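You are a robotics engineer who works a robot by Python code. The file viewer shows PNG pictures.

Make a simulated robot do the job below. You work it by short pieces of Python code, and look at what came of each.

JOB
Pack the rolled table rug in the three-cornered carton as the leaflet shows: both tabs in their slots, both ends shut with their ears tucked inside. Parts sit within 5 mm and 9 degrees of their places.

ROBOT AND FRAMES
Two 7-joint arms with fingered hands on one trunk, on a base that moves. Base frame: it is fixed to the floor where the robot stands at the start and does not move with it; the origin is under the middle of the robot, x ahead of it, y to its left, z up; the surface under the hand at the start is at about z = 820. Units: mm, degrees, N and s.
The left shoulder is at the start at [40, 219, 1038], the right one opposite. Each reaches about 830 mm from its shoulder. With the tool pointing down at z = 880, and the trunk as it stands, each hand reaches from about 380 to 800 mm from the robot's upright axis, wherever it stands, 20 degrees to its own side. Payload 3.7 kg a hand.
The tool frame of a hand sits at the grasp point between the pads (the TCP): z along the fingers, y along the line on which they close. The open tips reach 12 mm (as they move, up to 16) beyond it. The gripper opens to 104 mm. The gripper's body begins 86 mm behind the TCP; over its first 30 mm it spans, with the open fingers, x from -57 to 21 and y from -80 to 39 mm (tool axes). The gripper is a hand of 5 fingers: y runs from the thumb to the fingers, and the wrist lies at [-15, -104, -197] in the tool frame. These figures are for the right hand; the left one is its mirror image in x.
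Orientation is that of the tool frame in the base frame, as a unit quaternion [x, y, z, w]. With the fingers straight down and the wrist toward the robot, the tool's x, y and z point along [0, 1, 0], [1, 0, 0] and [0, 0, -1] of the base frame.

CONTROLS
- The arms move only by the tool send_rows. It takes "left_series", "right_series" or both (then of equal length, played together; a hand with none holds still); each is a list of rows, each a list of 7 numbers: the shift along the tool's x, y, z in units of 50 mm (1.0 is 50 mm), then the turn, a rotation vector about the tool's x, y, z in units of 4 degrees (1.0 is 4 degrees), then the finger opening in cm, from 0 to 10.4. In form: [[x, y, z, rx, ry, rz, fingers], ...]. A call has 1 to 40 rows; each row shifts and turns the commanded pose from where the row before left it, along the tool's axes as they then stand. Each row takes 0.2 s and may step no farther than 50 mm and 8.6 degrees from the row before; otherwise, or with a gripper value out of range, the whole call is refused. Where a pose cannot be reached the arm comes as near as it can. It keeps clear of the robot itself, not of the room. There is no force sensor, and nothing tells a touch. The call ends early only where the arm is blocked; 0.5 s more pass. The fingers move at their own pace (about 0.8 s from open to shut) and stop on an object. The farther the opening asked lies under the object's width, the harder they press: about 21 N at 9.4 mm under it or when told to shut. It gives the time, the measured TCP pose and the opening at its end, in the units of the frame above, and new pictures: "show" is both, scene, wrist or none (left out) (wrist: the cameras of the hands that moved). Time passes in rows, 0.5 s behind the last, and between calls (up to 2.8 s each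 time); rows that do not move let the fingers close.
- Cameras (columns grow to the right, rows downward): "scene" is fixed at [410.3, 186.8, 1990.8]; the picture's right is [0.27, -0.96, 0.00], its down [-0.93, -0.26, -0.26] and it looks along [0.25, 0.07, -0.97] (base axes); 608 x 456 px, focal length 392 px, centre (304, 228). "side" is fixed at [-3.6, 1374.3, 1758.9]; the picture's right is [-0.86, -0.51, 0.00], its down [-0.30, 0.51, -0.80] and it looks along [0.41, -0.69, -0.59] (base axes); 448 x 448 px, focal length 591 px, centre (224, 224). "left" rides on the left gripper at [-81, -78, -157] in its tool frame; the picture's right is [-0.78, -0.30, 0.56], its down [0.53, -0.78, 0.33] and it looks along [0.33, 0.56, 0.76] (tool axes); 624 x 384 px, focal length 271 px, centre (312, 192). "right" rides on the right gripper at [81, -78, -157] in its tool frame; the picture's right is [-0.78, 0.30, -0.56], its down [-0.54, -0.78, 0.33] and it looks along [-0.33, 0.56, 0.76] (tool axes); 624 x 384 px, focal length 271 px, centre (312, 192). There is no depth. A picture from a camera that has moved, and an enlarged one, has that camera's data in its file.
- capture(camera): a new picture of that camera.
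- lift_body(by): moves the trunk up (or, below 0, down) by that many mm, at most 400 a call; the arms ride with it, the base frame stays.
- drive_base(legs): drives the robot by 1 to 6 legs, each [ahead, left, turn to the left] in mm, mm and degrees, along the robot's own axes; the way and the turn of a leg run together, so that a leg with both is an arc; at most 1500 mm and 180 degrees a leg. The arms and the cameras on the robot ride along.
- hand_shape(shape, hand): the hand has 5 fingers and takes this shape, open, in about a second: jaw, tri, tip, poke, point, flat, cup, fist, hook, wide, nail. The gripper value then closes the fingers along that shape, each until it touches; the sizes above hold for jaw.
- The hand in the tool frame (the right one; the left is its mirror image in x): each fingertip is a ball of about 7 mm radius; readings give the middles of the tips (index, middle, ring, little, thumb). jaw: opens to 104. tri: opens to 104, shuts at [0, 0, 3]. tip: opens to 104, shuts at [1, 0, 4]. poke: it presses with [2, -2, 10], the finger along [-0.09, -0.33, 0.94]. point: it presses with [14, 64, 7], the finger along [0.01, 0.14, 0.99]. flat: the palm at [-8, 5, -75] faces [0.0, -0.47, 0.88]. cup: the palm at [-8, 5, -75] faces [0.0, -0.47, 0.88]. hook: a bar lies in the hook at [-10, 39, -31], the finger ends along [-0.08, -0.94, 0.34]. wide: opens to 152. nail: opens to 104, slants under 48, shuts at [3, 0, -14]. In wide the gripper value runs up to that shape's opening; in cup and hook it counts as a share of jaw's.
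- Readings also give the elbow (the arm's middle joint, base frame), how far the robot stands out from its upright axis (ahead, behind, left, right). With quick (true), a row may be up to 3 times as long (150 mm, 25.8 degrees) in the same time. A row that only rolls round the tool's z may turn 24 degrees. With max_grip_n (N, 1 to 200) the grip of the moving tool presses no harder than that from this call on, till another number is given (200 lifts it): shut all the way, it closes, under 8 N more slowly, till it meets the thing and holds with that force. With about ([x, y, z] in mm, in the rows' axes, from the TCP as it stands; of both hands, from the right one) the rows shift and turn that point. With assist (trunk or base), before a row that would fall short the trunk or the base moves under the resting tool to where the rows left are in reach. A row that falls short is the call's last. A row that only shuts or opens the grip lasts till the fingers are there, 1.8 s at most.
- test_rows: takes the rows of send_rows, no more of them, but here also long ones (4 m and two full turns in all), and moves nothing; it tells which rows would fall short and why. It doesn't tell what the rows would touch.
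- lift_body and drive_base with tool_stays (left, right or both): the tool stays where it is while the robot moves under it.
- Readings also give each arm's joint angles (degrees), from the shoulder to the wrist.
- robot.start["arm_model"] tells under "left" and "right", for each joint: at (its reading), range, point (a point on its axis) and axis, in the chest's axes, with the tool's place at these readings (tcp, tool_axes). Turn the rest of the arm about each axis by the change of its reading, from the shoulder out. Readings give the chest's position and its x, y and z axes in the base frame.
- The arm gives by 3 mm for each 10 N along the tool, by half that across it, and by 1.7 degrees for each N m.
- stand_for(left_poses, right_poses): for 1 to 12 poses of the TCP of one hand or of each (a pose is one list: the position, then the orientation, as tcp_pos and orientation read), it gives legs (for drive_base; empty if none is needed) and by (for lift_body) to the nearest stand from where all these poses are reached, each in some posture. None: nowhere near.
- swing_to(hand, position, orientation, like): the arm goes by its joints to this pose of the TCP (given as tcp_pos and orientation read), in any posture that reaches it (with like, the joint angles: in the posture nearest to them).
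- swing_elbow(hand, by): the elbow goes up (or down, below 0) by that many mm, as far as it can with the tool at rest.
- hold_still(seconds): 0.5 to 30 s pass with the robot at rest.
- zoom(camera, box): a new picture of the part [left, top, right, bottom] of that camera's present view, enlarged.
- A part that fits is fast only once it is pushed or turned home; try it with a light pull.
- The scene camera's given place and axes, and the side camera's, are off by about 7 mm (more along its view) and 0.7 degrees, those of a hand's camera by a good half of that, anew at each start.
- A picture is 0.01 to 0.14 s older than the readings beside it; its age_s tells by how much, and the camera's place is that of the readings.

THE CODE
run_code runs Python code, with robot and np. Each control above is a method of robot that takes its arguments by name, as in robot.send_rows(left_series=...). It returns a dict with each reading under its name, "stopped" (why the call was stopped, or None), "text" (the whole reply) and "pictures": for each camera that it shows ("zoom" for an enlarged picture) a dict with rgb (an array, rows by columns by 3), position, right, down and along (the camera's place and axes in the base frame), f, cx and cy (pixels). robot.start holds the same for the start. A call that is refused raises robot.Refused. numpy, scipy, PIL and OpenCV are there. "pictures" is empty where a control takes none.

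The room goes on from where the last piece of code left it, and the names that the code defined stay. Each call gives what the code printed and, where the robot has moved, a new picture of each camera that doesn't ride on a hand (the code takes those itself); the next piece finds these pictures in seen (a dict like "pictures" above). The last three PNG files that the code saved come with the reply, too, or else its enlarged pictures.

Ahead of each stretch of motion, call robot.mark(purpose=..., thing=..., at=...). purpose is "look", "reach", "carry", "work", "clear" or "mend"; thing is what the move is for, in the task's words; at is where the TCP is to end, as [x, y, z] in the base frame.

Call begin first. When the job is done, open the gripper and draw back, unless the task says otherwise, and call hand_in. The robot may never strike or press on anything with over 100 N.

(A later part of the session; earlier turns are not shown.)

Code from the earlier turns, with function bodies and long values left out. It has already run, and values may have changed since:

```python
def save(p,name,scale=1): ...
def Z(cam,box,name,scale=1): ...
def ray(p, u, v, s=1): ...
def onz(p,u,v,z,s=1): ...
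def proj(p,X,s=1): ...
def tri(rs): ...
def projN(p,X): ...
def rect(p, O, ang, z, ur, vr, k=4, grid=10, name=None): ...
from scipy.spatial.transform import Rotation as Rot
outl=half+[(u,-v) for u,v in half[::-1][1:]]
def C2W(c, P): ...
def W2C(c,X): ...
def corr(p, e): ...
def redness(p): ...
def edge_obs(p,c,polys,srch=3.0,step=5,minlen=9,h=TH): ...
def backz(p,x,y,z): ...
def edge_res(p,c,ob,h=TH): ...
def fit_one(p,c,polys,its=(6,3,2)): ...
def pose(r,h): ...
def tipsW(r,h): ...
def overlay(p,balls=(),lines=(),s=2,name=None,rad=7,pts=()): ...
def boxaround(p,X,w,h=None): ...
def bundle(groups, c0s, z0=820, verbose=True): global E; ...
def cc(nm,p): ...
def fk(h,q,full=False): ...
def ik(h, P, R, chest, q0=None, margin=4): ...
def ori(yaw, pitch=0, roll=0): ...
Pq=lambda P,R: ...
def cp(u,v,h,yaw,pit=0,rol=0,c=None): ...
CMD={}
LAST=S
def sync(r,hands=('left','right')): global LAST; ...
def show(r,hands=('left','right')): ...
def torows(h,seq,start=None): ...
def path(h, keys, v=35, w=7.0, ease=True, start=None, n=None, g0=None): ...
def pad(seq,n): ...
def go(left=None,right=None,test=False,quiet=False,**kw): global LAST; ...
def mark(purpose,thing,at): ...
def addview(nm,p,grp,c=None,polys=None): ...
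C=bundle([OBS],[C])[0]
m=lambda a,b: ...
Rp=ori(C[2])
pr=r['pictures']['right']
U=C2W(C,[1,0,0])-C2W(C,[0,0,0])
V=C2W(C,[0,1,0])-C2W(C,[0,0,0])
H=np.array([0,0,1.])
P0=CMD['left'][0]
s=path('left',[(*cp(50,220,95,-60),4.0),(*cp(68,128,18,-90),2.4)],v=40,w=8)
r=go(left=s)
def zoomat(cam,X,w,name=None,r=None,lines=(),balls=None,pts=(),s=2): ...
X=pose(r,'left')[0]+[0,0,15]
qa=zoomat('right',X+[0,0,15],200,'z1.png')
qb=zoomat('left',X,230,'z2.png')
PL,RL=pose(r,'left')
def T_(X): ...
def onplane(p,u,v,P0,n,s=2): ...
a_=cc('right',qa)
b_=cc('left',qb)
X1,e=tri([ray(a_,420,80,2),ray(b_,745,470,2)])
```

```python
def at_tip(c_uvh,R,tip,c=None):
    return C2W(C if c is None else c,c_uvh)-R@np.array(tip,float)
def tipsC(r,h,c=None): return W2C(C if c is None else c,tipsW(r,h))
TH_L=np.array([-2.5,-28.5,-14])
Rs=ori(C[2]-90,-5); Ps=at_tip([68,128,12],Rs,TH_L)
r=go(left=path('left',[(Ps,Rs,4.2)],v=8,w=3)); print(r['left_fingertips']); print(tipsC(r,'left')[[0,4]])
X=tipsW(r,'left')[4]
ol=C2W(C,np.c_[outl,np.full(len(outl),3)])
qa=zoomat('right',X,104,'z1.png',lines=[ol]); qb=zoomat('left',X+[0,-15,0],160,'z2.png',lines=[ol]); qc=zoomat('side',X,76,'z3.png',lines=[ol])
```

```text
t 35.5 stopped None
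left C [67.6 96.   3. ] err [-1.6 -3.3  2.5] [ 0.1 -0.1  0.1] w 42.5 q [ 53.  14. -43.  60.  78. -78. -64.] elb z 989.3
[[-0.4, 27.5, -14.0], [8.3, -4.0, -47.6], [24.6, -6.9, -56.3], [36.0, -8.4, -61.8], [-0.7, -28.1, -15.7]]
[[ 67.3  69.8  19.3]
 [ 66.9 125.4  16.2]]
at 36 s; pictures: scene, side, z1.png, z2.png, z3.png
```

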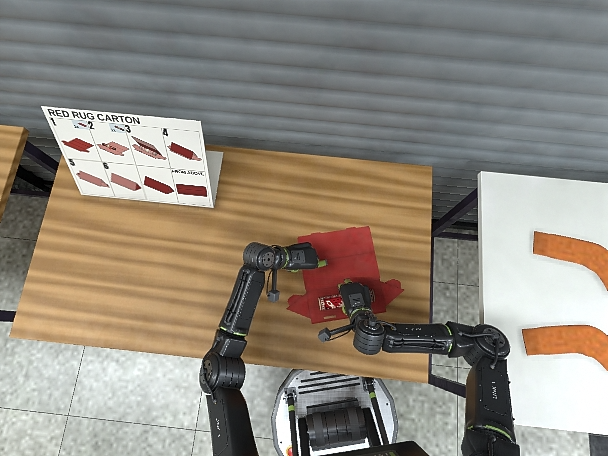

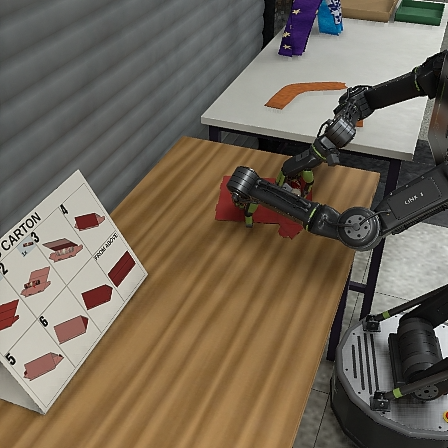

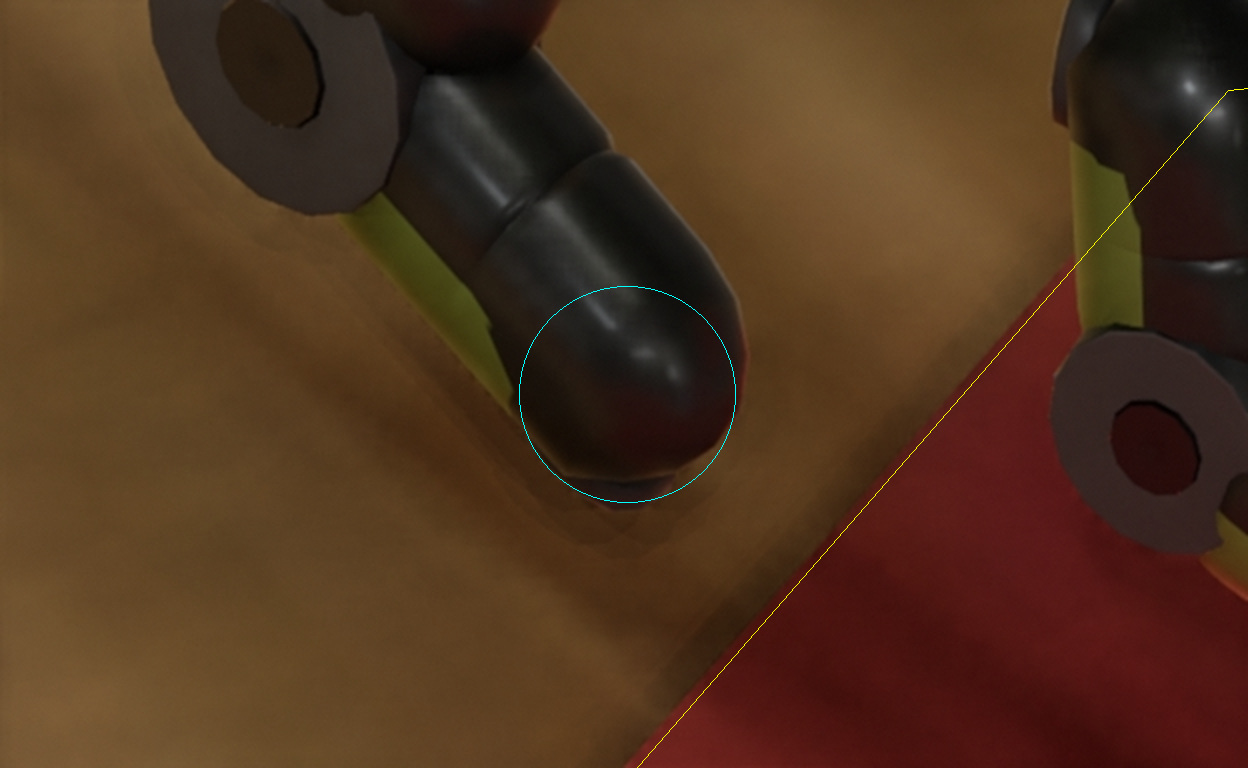

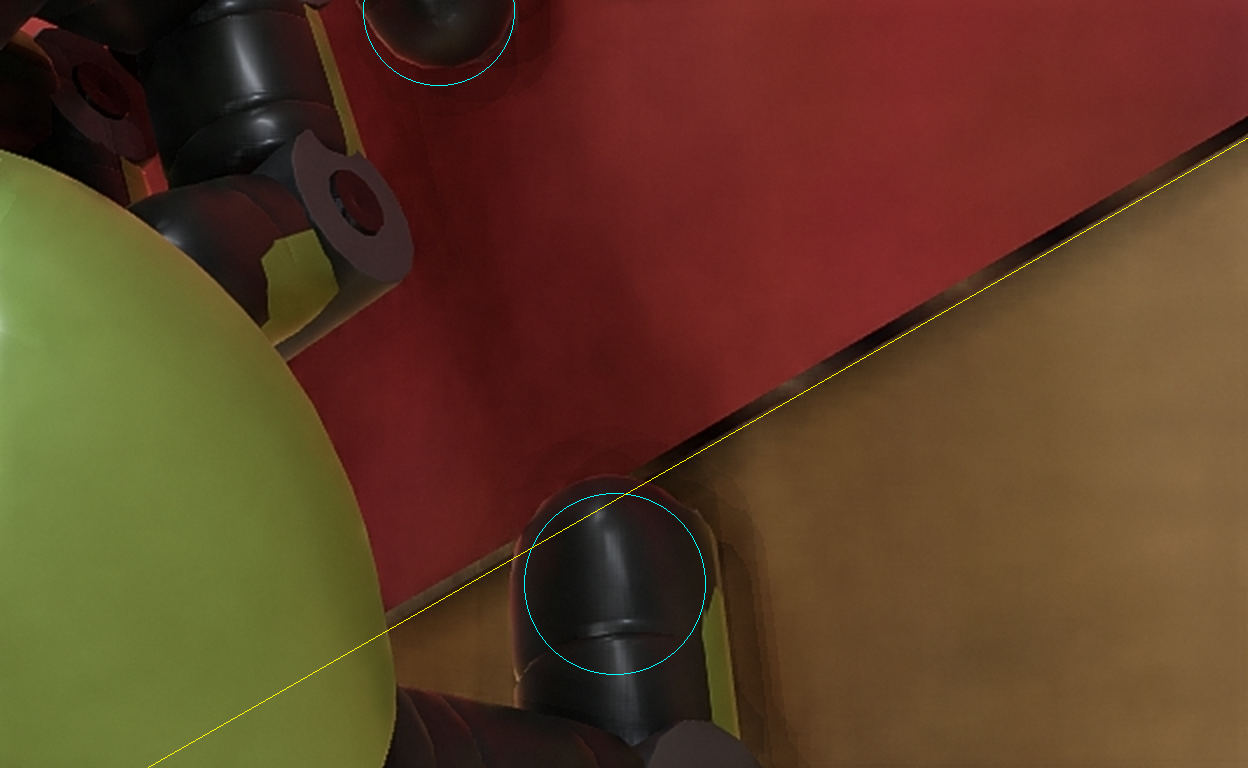

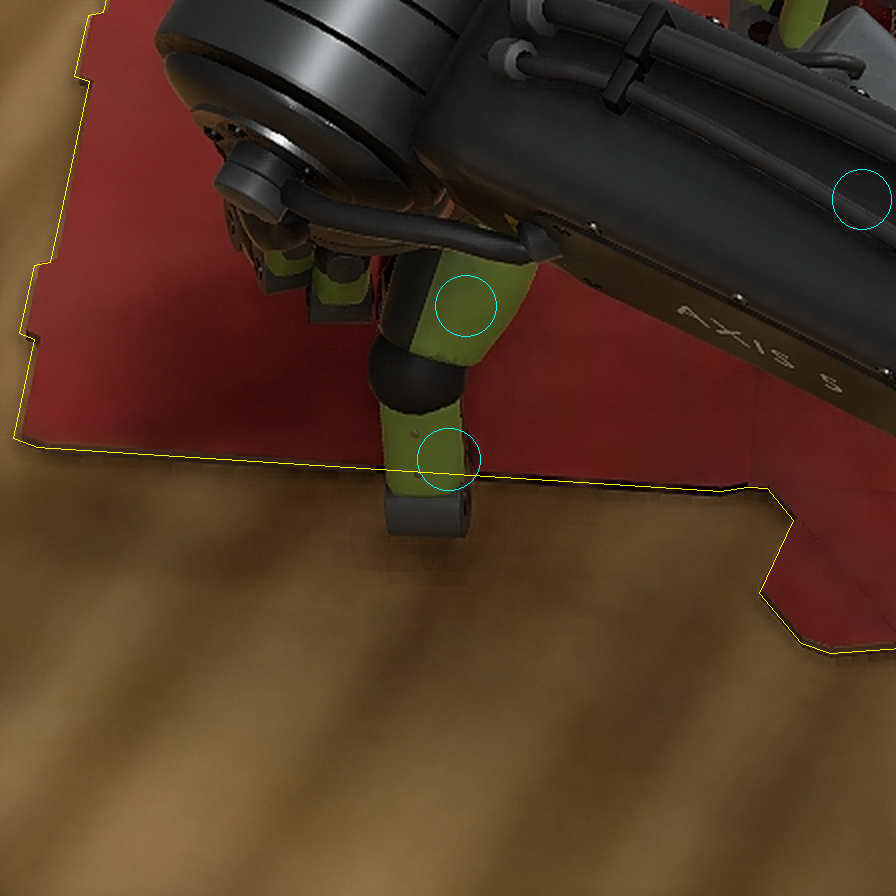

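```python
a_=cc('right',qa); b_=cc('left',qb)
def plane(p,uv1,uv2,s=2):
    o,d1=ray(p,*uv1,s); _,d2=ray(p,*uv2,s); n=np.cross(d1,d2); n/=np.linalg.norm(n); return n,n@o
def line_at_u(pl1,pl2,u):
    O=C2W(C,[u,0,0]); return W2C(C,np.linalg.solve(np.array([pl1[0],pl2[0],U]),[pl1[1],pl2[1],U@O]))
p1=plane(a_,(622,768),(1072,258)); p2=plane(b_,(385,610),(1248,117))
print('edge',line_at_u(p1,p2,68),line_at_u(p1,p2,100))
X1,e=tri([ray(a_,629,362,2),ray(b_,610,571,2)]); print('ball',W2C(C,X1),e)
print('nail tip dir', W2C(C,onplane(a_,622,510,X1,U)), 'IP cap',W2C(C,onplane(a_,272,62,X1-8.5*U,U)))
p3=plane(b_,(385,625),(1248,134)); print('bottom edge',W2C(C,onplane(b_,900,333,C2W(C,line_at_u(p1,p2,68)),V)),W2C(C,onplane(b_,900,316,C2W(C,line_at_u(p1,p2,68)),V)))
print(r['text'])
```

```text
edge [ 68.  113.    6.5] [100.  113.    6.6]
ball [ 65.  125.7  19.8] [0.2, 0.2]
nail tip dir [ 65.  122.6  10. ] IP cap [ 56.5 147.3  27.5]
bottom edge [ 42.2 113.    3.7] [ 40.7 113.    6.3]
t: 35.5
left_tcp_pos: [596.8, 229.6, 824.7]
left_orientation: [0.976, 0.213, 0.01, 0.042]
left_width: 42.5
left_shape: nail
left_fingertips: [[-0.4, 27.5, -14.0], [8.3, -4.0, -47.6], [24.6, -6.9, -56.3], [36.0, -8.4, -61.8], [-0.7, -28.1, -15.7]]
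left_joint angles: [53.1, 13.5, -43.0, 59.6, 77.9, -77.5, -64.3]
left_elbow: [268.6, 348.0, 989.3]
right_tcp_pos: [534.7, 95.8, 840.6]
right_orientation: [0.539, 0.842, -0.002, 0.001]
right_width: 32.0
right_shape: tri
right_fingertips: [[8.7, 22.1, 4.3], [-8.5, 23.3, 3.3], [-24.9, -5.2, -65.1], [-36.9, -4.7, -69.7], [-0.2, -23.2, 2.6]]
right_joint angles: [50.9, 29.1, -72.7, 117.7, 21.6, -93.2, 74.6]
right_elbow: [497.5, -247.2, 992.6]
left joints allow a turn about the tool's z of: [30.0, -170.0]
trunk travel left (down, up): [-405.0, 66.0]
robot x, y, heading: [109.4, -28.8, 24.4]
stands out: [615.0, 340.0, 357.0, 425.0]
chest position: [113.2, -29.2, 1167.4]
chest axes: [[0.9117, 0.4109, -0.0026], [-0.4109, 0.9117, 0.0001], [0.0024, 0.001, 1.0]]
at 36 s; pictures: none, as the robot has not moved
```

```python
TH_L=np.array([-1.2,-28.3,-14.8])
Rs=ori(C[2]-90,-14)
s=path('left',[(at_tip([69,127,10],Rs,TH_L),Rs,4.2),(at_tip([69,125,6.8],Rs,TH_L),Rs,4.2),(at_tip([69,120,6.5],Rs,TH_L),Rs,4.2)],v=3,w=3,ease=False)
mark('work','back wall of the carton',s[-1][0])
r=go(left=s); print(r['left_fingertips']); print(tipsC(r,'left')[[0,4]])
X=tipsW(r,'left')[4]
qa=zoomat('right',X,104,'z1.png',lines=[ol]); qb=zoomat('left',X+[0,-15,0],160,'z2.png',lines=[ol])
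```

```text
t 37.0 stopped None
left C [67.9 87.2  1.8] err [-1.4 -2.5  2.8] [ 0.  -0.1  0. ] w 42.5 q [ 50.  13. -38.  57.  84. -76. -71.] elb z 978.4
[[-0.4, 27.5, -14.0], [8.3, -4.0, -47.6], [24.6, -6.9, -56.3], [36.0, -8.4, -61.8], [-0.7, -28.1, -15.7]]
[[ 67.5  63.9  22.1]
 [ 67.2 118.3  10.2]]
at 37 s; pictures: scene, side, z1.png, z2.png
```

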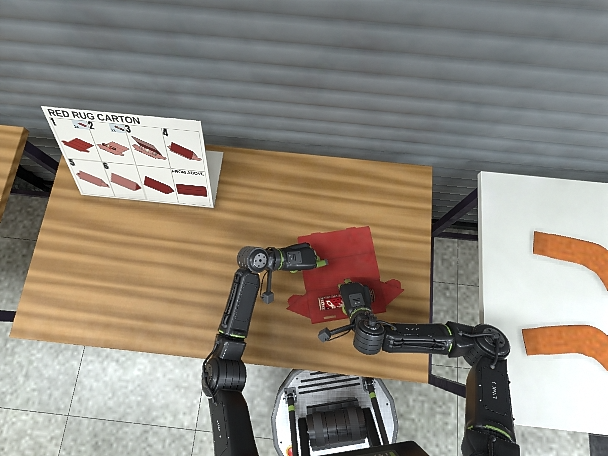

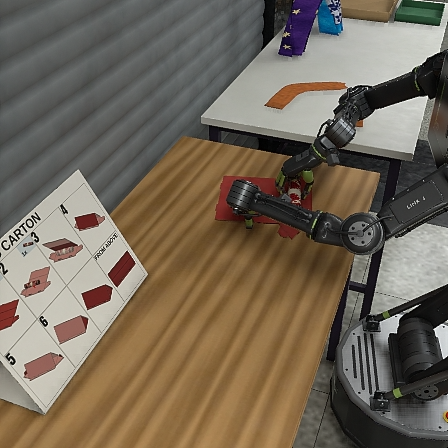

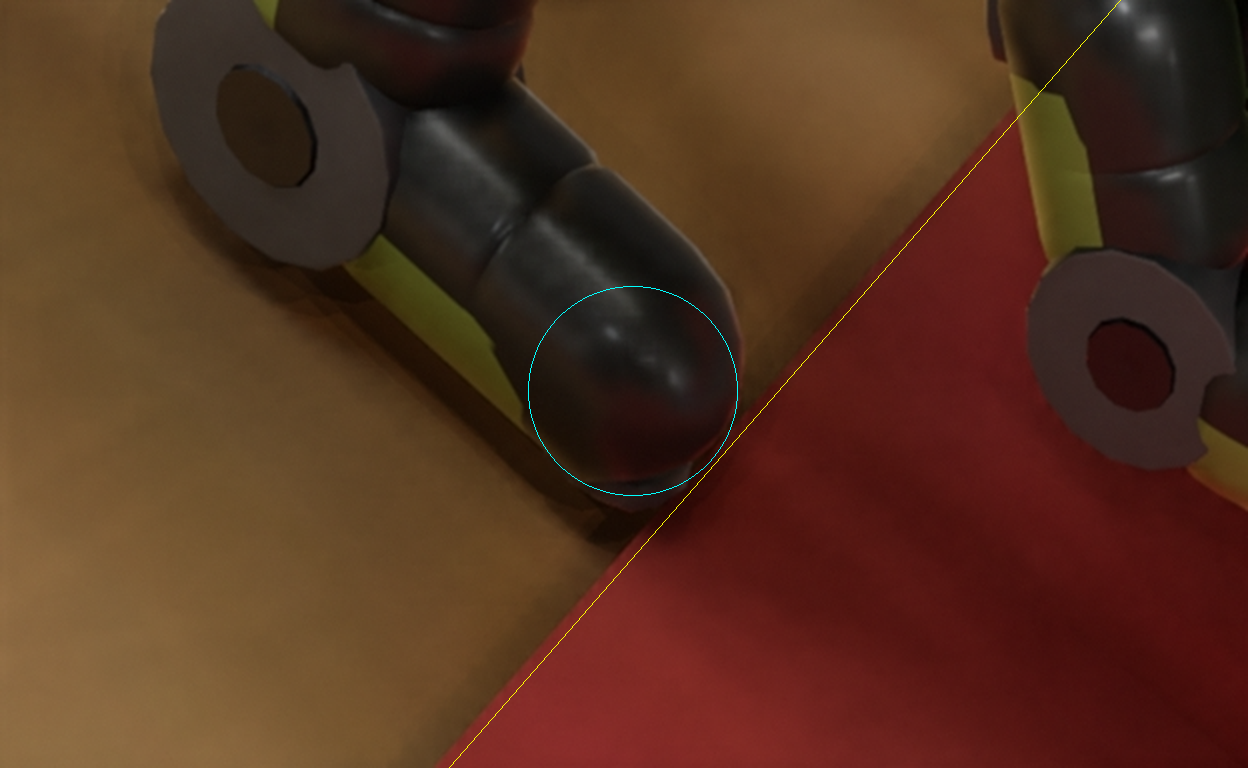

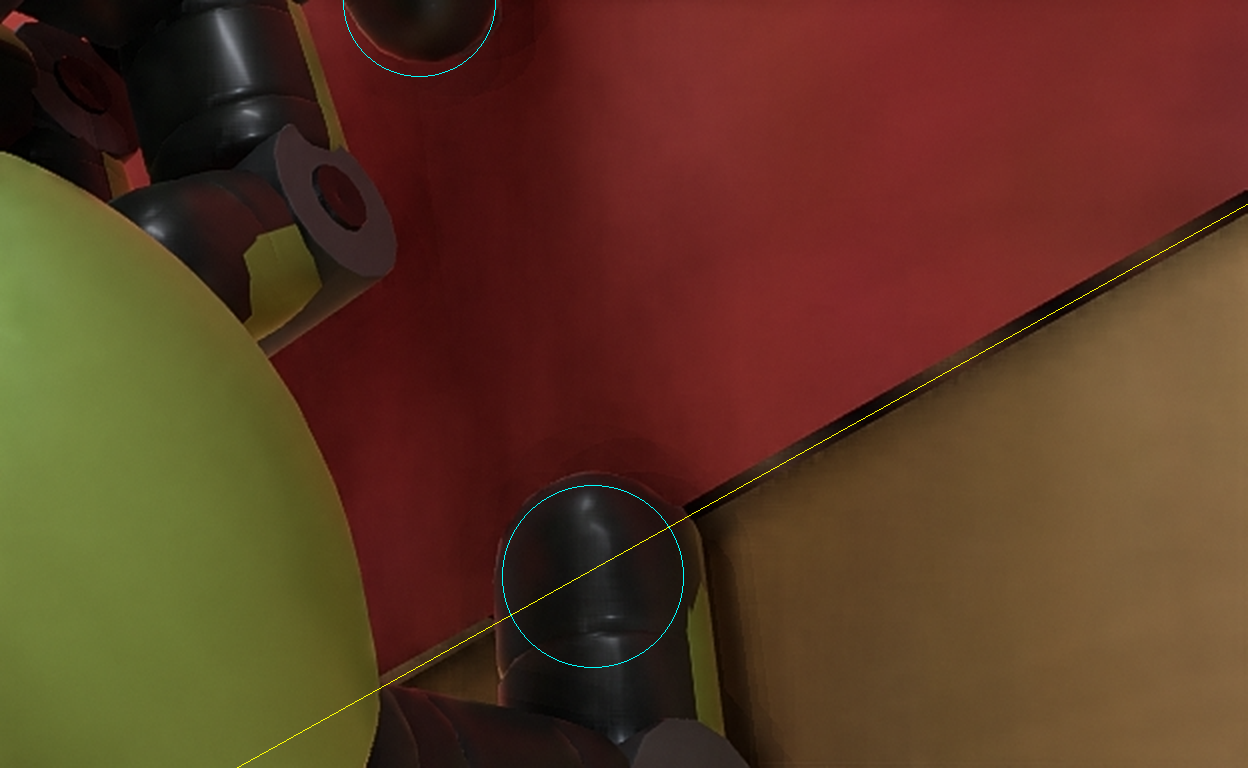

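```python
a_=cc('right',qa); b_=cc('left',qb)
p1=plane(a_,(436,768),(1015,108)); p2=plane(b_,(380,676),(1248,190)); print('edge',line_at_u(p1,p2,68))
X1,e=tri([ray(a_,629,368,2),ray(b_,594,569,2)]); print('ball',W2C(C,X1),e)
P0=CMD['left'][0]
s=[(P0-1.5*H+0.5*V,Rs,4.2),(P0-2.8*H+0.5*V,Rs,4.2),(P0-2.8*H,Rs,4.2)]+[(P0-2.8*H-k*V,Rs,4.2) for k in (1,2,3,4)]
r=go(left=s); print(r['left_fingertips']); print(tipsC(r,'left')[[0,4]])
qa=zoomat('right',X,104,'z1.png',lines=[ol]); qb=zoomat('left',X+[0,-15,0],160,'z2.png',lines=[ol])
```

```text
edge [ 68.  113.2   4.8]
ball [ 65.9 118.9  12.4] [0.3, 0.3]
t 38.6 stopped None
left C [70.1 85.7  0.5] err [-0.4  0.6  4.3] [ 0.3 -0.2  0.1] w 42.3 q [ 50.  13. -38.  57.  83. -76. -71.] elb z 979.1
[[-0.4, 27.5, -14.0], [8.3, -4.0, -47.6], [24.6, -6.9, -56.3], [36.0, -8.4, -61.8], [-1.0, -28.6, -15.4]]
[[ 69.6  62.3  20.7]
 [ 69.  117.1   8.6]]
at 39 s; pictures: scene, side, z1.png, z2.png
```

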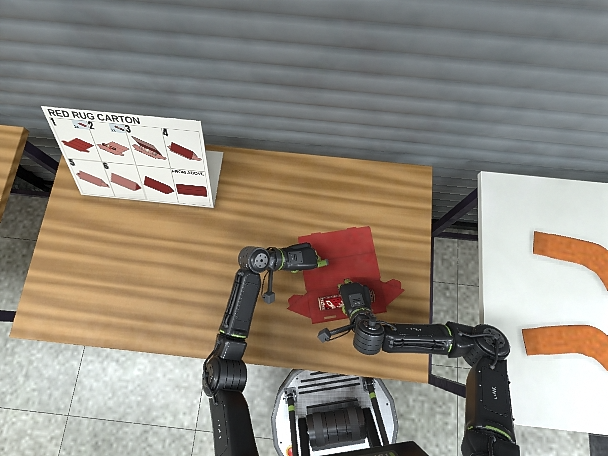

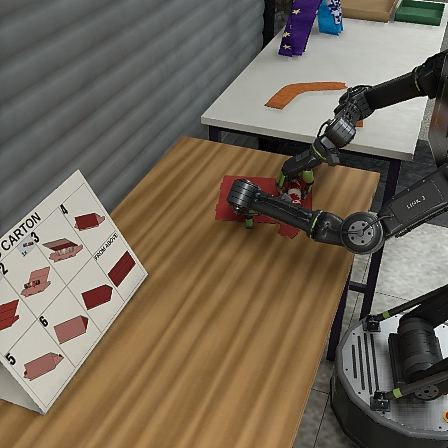

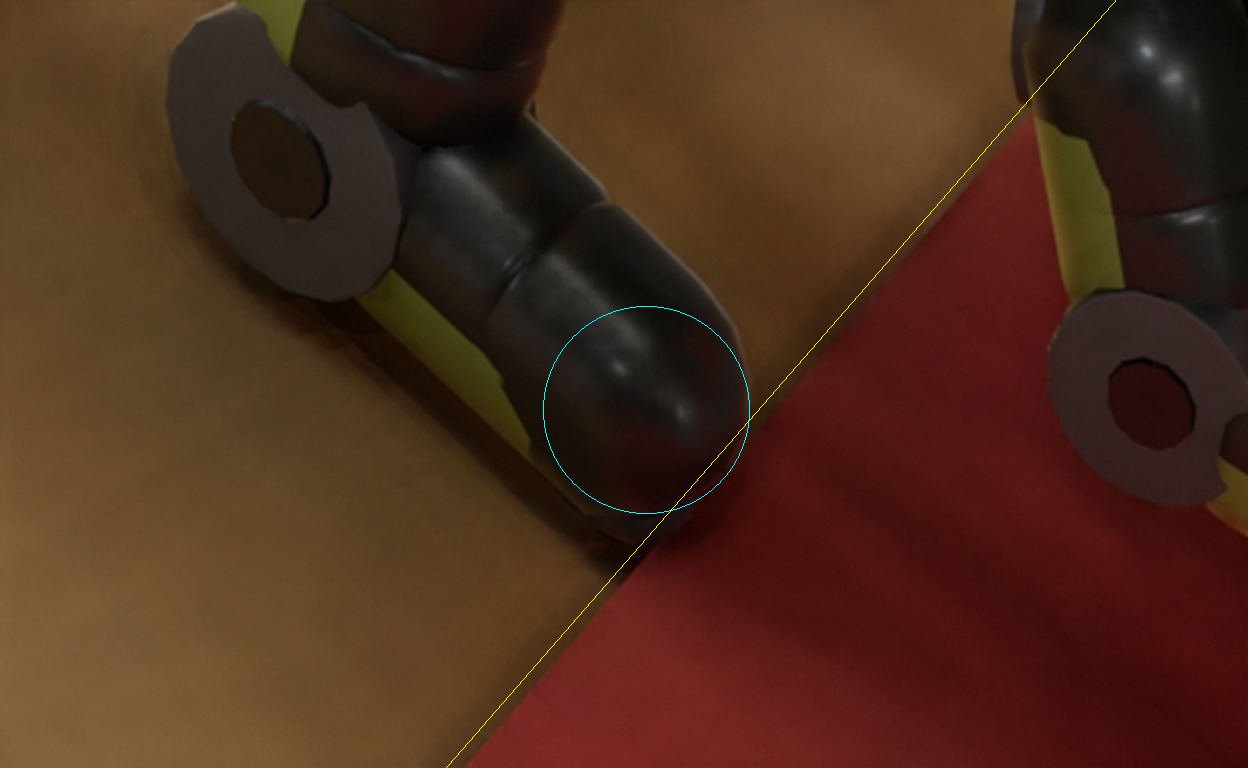

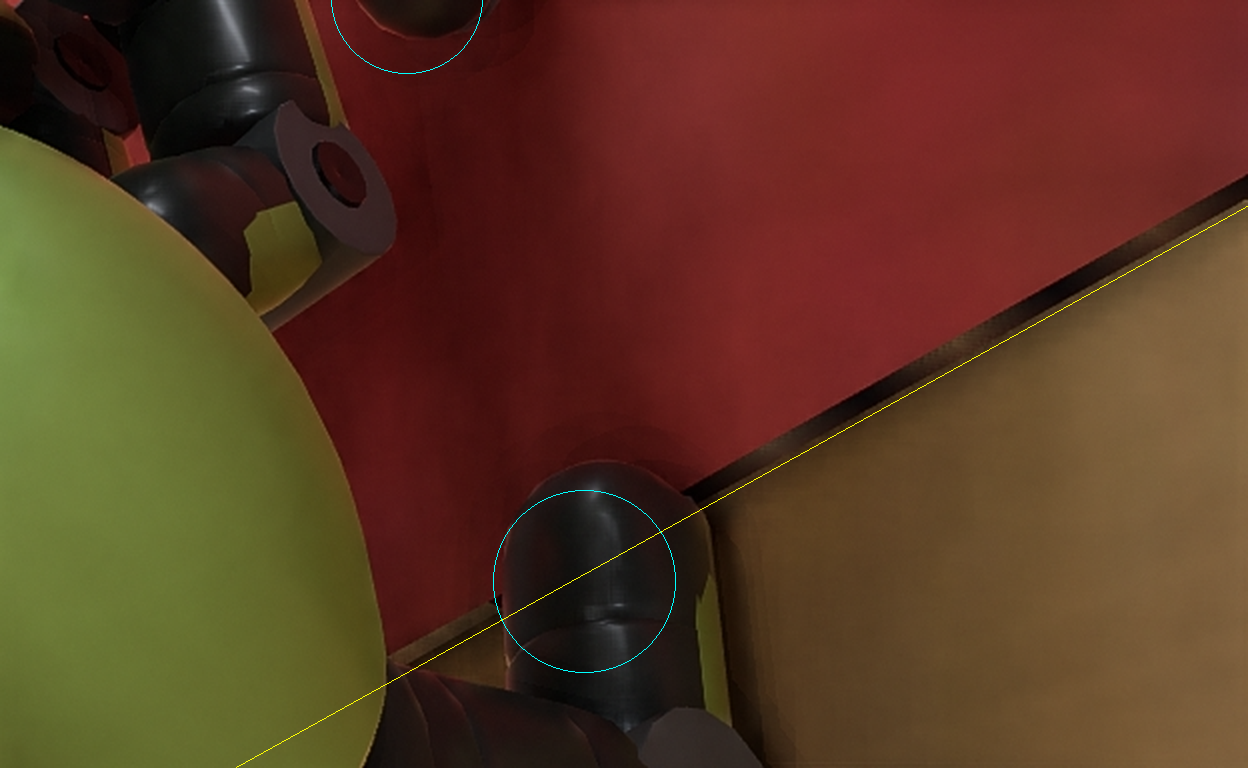

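```python
def rotA(P,R,deg,c=None,u0=0,h0=3.0):
    # rotate a pose about a crease line parallel to v (fold direction positive: far side goes up)
    c=C if c is None else c
    O=C2W(c,[u0,0,h0]); Vv=C2W(c,[0,1,0])-C2W(c,[0,0,0]); M=Rot.from_rotvec(-Vv*np.radians(deg)).as_matrix()
    return O+M@(P-O), M@R
P0,R0=CMD['left']; base_L=(P0+1.5*H,R0)
s=[]
for k,a in enumerate((0,1.5,3.5,5.5,7)):
    P,R=rotA(*base_L,a); s.append((P-V*(0.4+0.3*k),R,4.2))
r=go(left=s); print(r['left_fingertips']); print(tipsC(r,'left')[[0,4]])
qa=zoomat('right',X,104,'z1.png',lines=[ol]); qb=zoomat('left',X+[0,-15,0],160,'z2.png',lines=[ol]); qc=zoomat('side',X,90,'z3.png',lines=[ol])
```

```text
t 40.1 stopped None
left C [68.5 80.1  9.4] err [-0.3 -3.7  3.1] [ 0.  0. -0.] w 42.3 q [ 47.  15. -38.  66.  81. -72. -70.] elb z 968.6
[[-0.4, 27.5, -14.0], [8.3, -4.0, -47.6], [24.6, -6.9, -56.3], [36.0, -8.4, -61.8], [-1.0, -28.6, -15.4]]
[[ 65.7  56.8  29.4]
 [ 66.6 111.6  17.3]]
at 40 s; pictures: scene, side, z1.png, z2.png, z3.png
```

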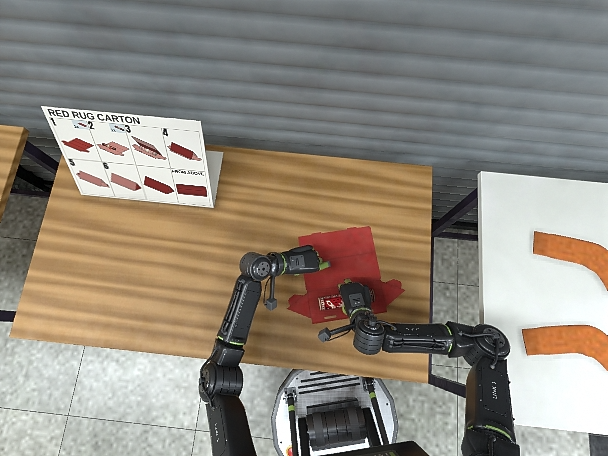

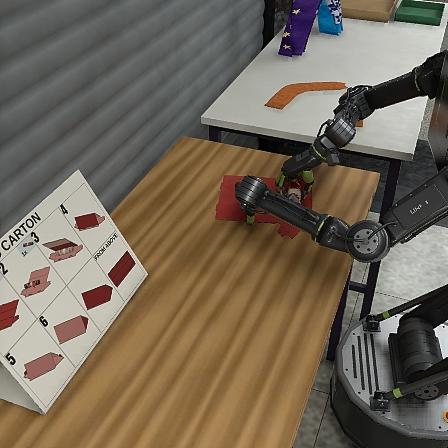

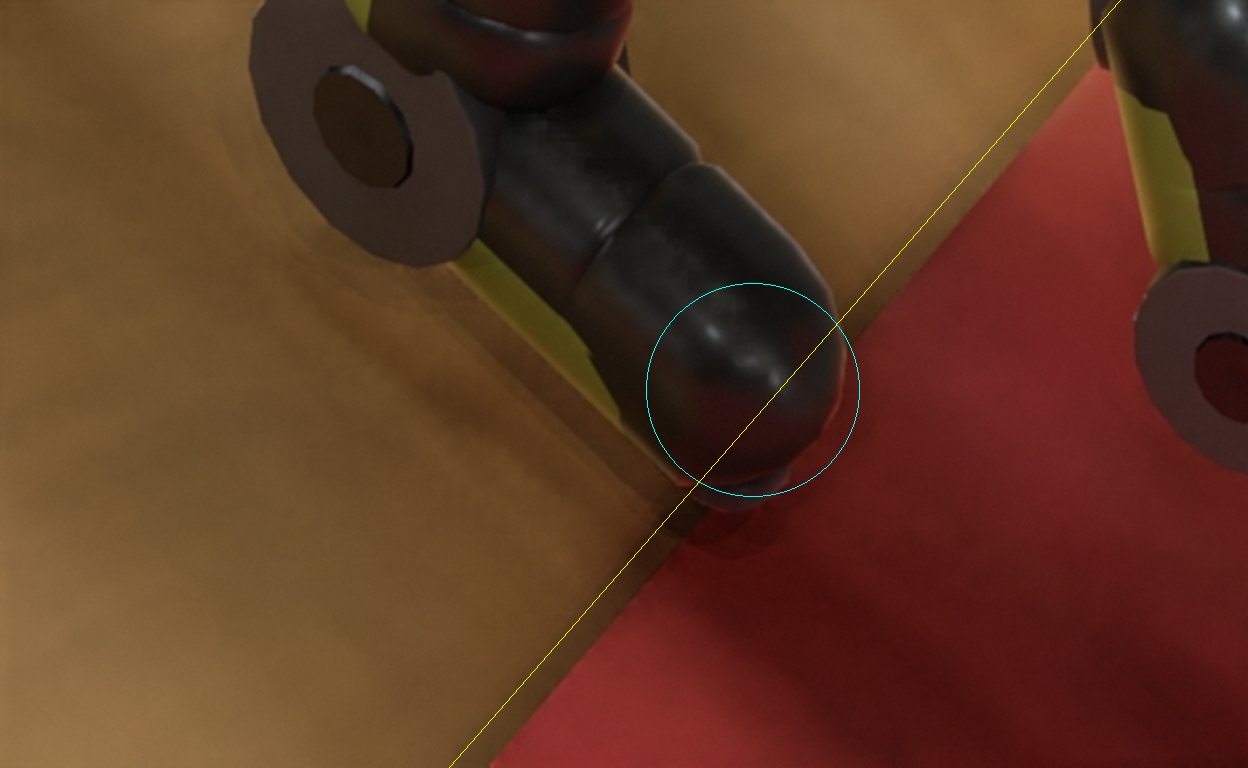

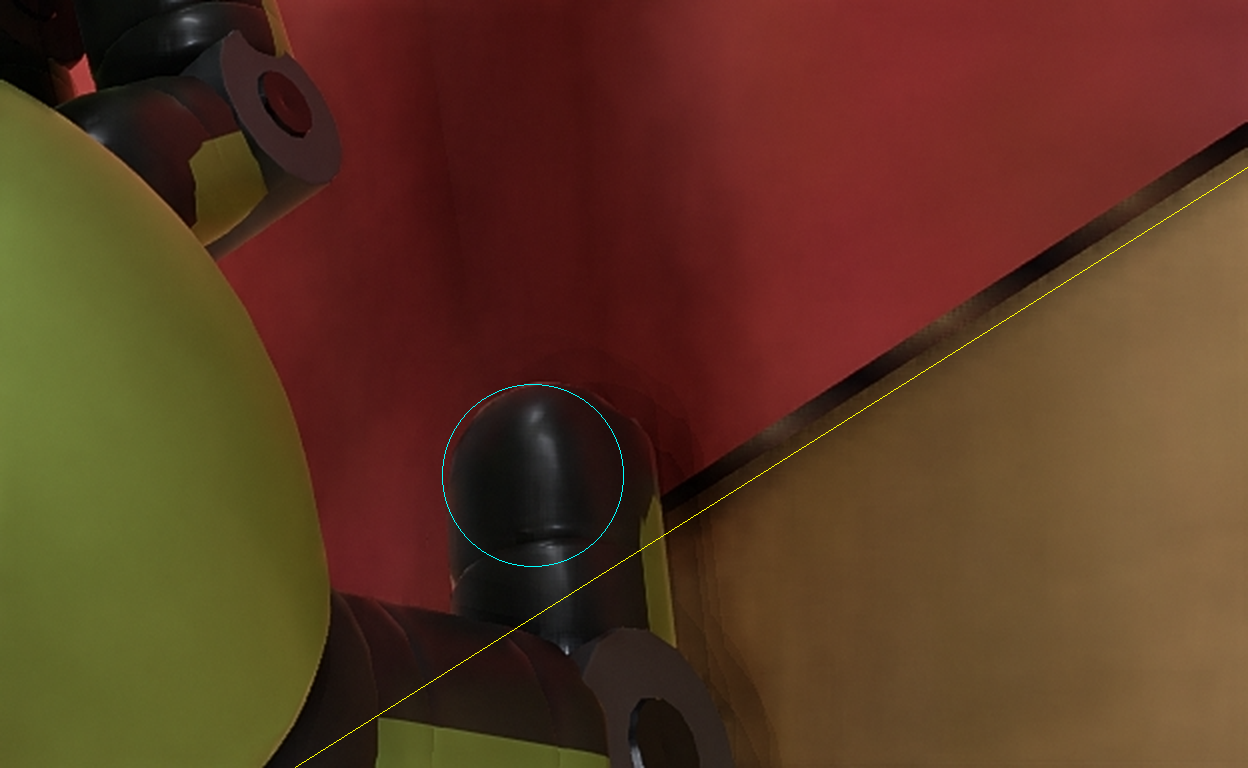

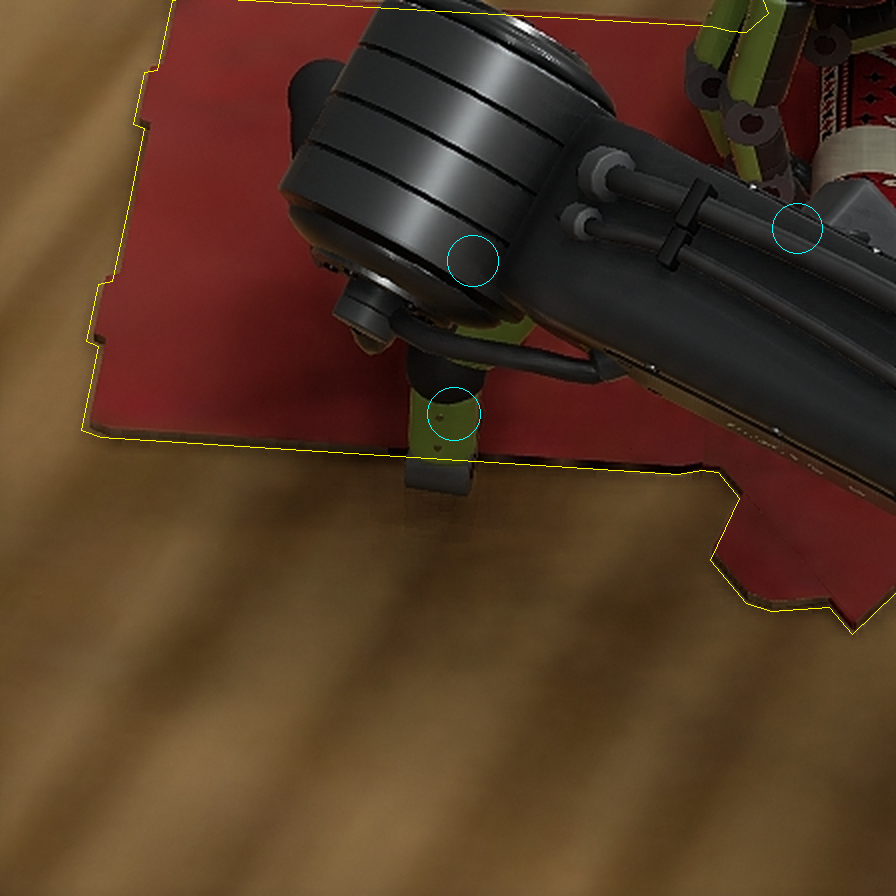

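```python
TH_L=np.array([-0.9,-28.4,-15.5])
Rs=ori(C[2]-90,-20)
sl=path('left',[(at_tip([76,123,13],Rs,TH_L),Rs,4.2),(at_tip([78,123,5.3],Rs,TH_L),Rs,4.2),(at_tip([78,119.5,5.3],Rs,TH_L),Rs,4.2)],v=4,w=4,ease=False)
sr=path('right',[(CMD['right'][0]-5*H,Rp,1.8)],v=1.5,ease=False)
mark('mend','back wall of the carton',sl[-1][0])
r=go(left=sl,right=sr); print(r['left_fingertips'],r['right_fingertips']); print(tipsC(r,'left')[[0,4]])
X=tipsW(r,'left')[4]
bxR=boxaround(cc('right',robot.capture(camera='right')['pictures']['right']),X,104)
def zb(cam,box,name,lines=(),balls=(),s=2):
    q=robot.zoom(camera=cam,box=box)['pictures']['zoom']; overlay(cc(cam,q),balls,lines,name=name,s=s); return q
qa=zb('right',bxR,'z1.png',[ol]); qb=zoomat('left',X+[0,-15,0],160,'z2.png',lines=[ol]); qc=zb('scene',[282,218,412,330],'z3.png',[ol])
```

```text
t 41.6 stopped None
left C [77.5 86.3  4. ] err [-0.8 -1.7  3.6] [ 0.3 -0.1  0. ] w 42.3 q [ 50.  12. -35.  52.  88. -76. -78.] elb z 981.8
right C [-44.7   1.   17.3] err [-0.8  0.7  4.1] [-0.1 -0.2  0.2] w 31.8 q [ 51.  29. -73. 117.  21. -93.  75.] elb z 985.7
[[-0.4, 27.5, -14.0], [8.3, -4.0, -47.6], [24.6, -6.9, -56.3], [36.0, -8.4, -61.8], [-1.0, -28.6, -15.4]] [[8.3, 22.5, 4.9], [-8.9, 21.6, 2.9], [-24.9, -5.2, -65.1], [-36.9, -4.7, -69.7], [-0.2, -23.2, 2.6]]
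[[ 77.   65.1  26.5]
 [ 76.5 118.4   8.9]]
at 42 s; pictures: scene, side, z1.png, z2.png, z3.png
```

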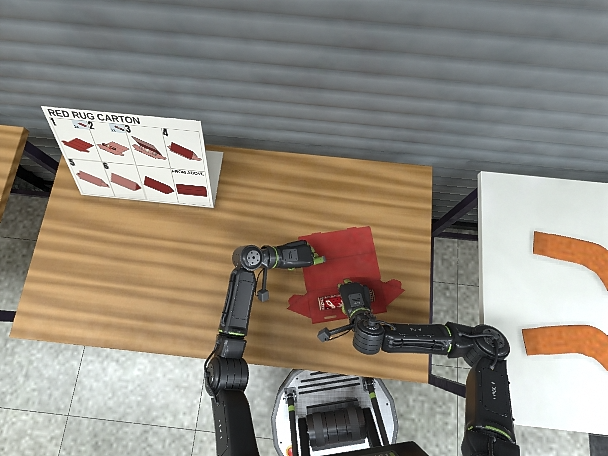

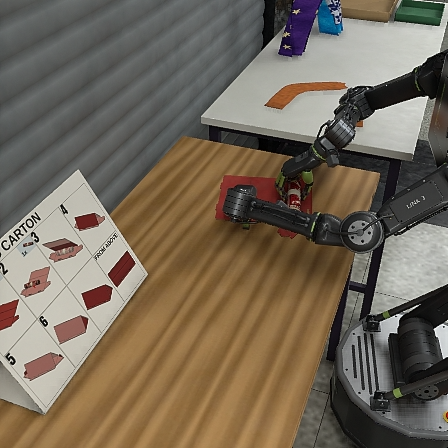

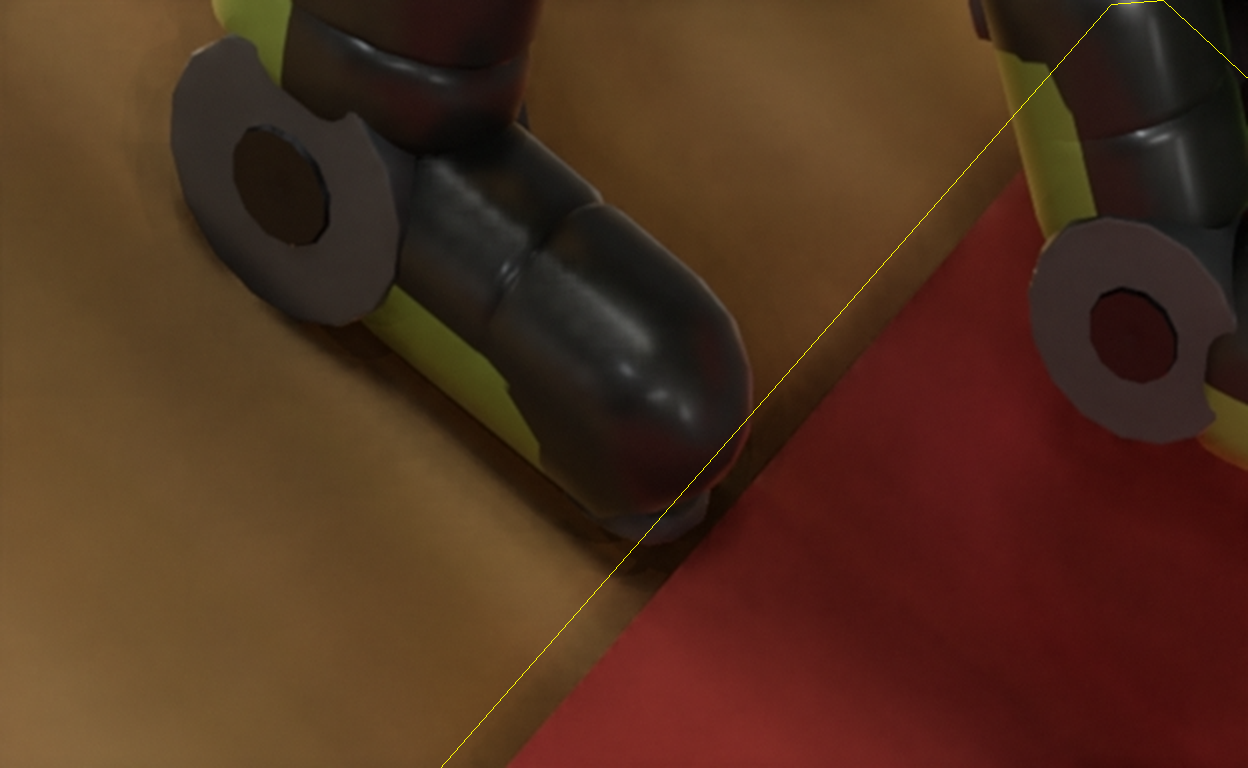

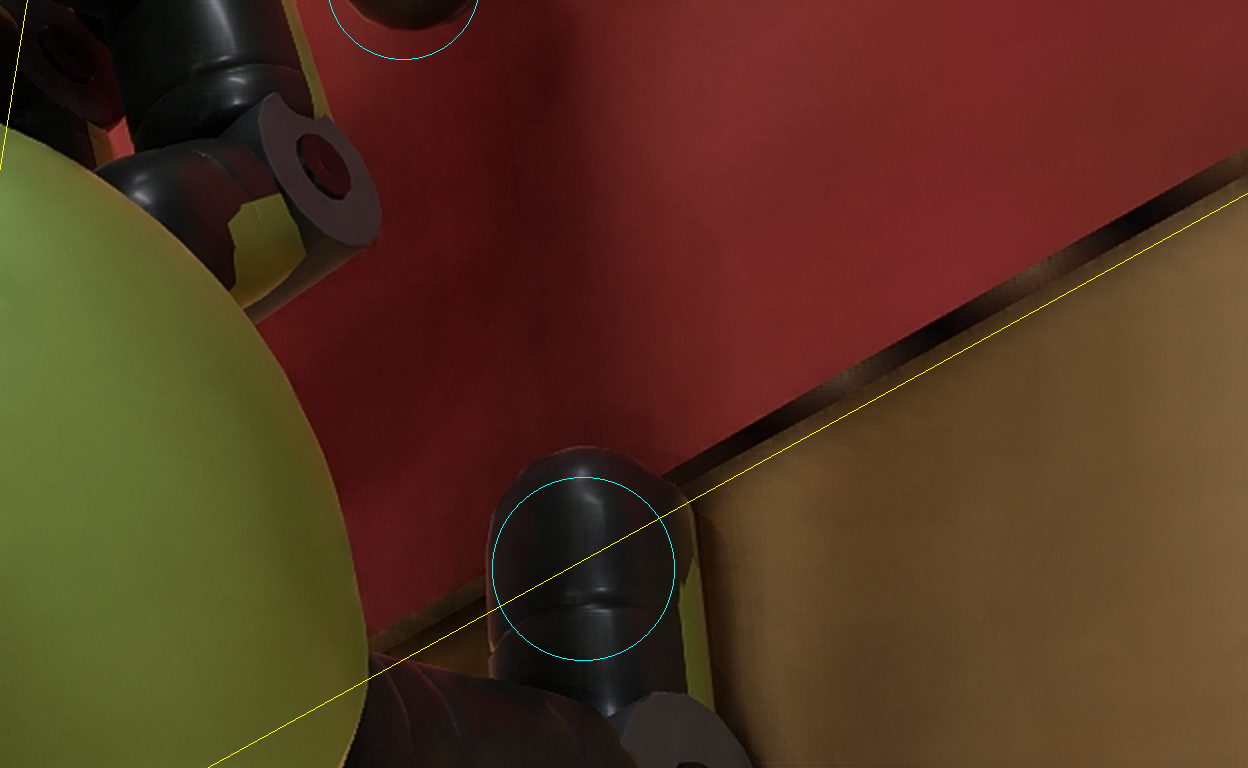

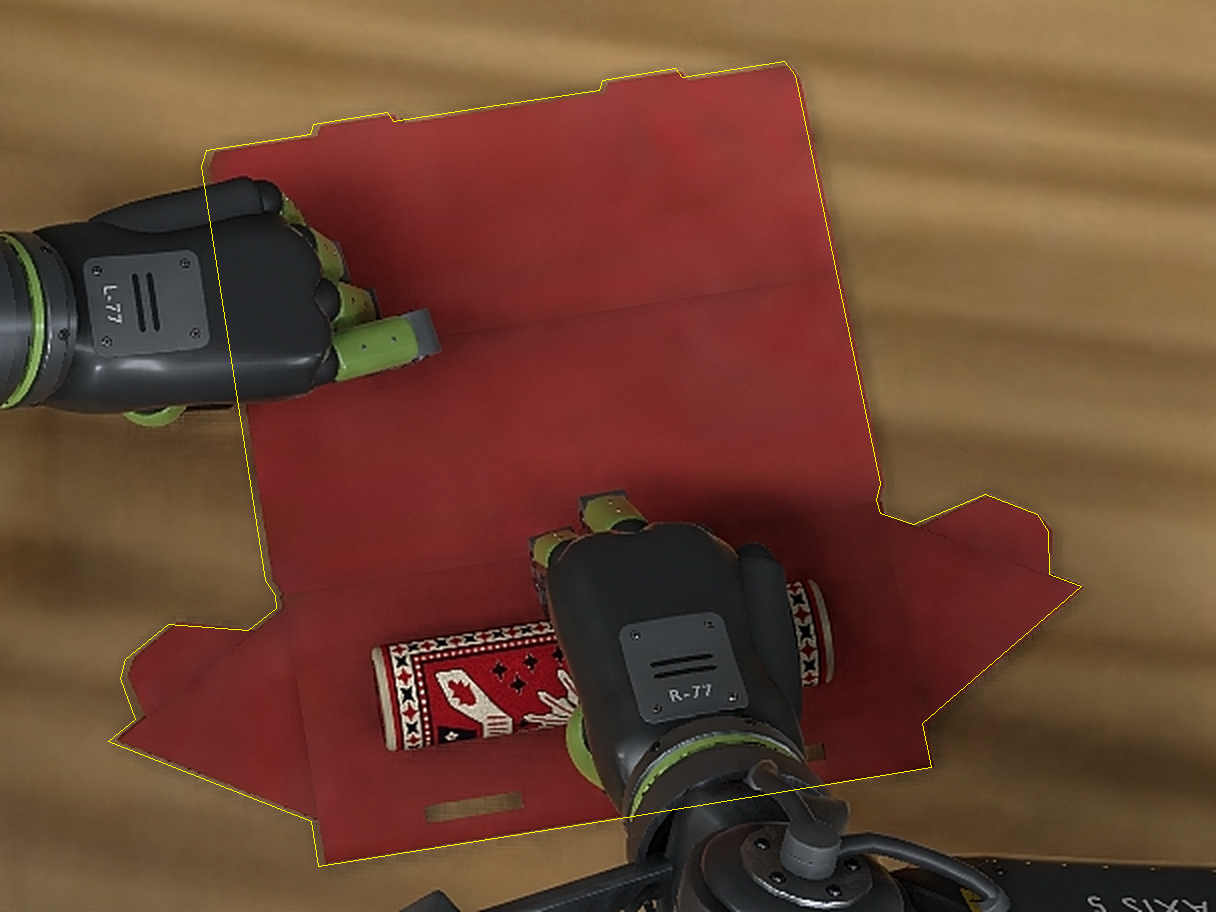

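```python
P0=CMD['left'][0]
s=[(P0-k*V,Rs,4.2) for k in (1.5,3,4.5,6)]
r=go(left=s); print(r['left_fingertips']); print(tipsC(r,'left')[[0,4]])
qa=zb('right',bxR,'z1.png',[ol]); qb=zoomat('left',X+[0,-15,0],160,'z2.png',lines=[ol]); qc=zb('scene',[282,218,412,330],'z3.png',[ol])
```

```text
t 42.8 stopped None
left C [77.4 79.8  3.4] err [-0.7 -2.2  3. ] [ 0.3 -0.1  0. ] w 43.0 q [ 50.  11. -35.  51.  88. -76. -77.] elb z 983.1
[[-0.4, 27.5, -14.0], [8.3, -4.0, -47.6], [24.6, -6.9, -56.3], [36.0, -8.4, -61.8], [-1.0, -28.6, -15.4]]
[[ 76.9  58.6  25.9]
 [ 76.4 111.9   8.3]]
at 43 s; pictures: scene, side, z1.png, z2.png, z3.png
```

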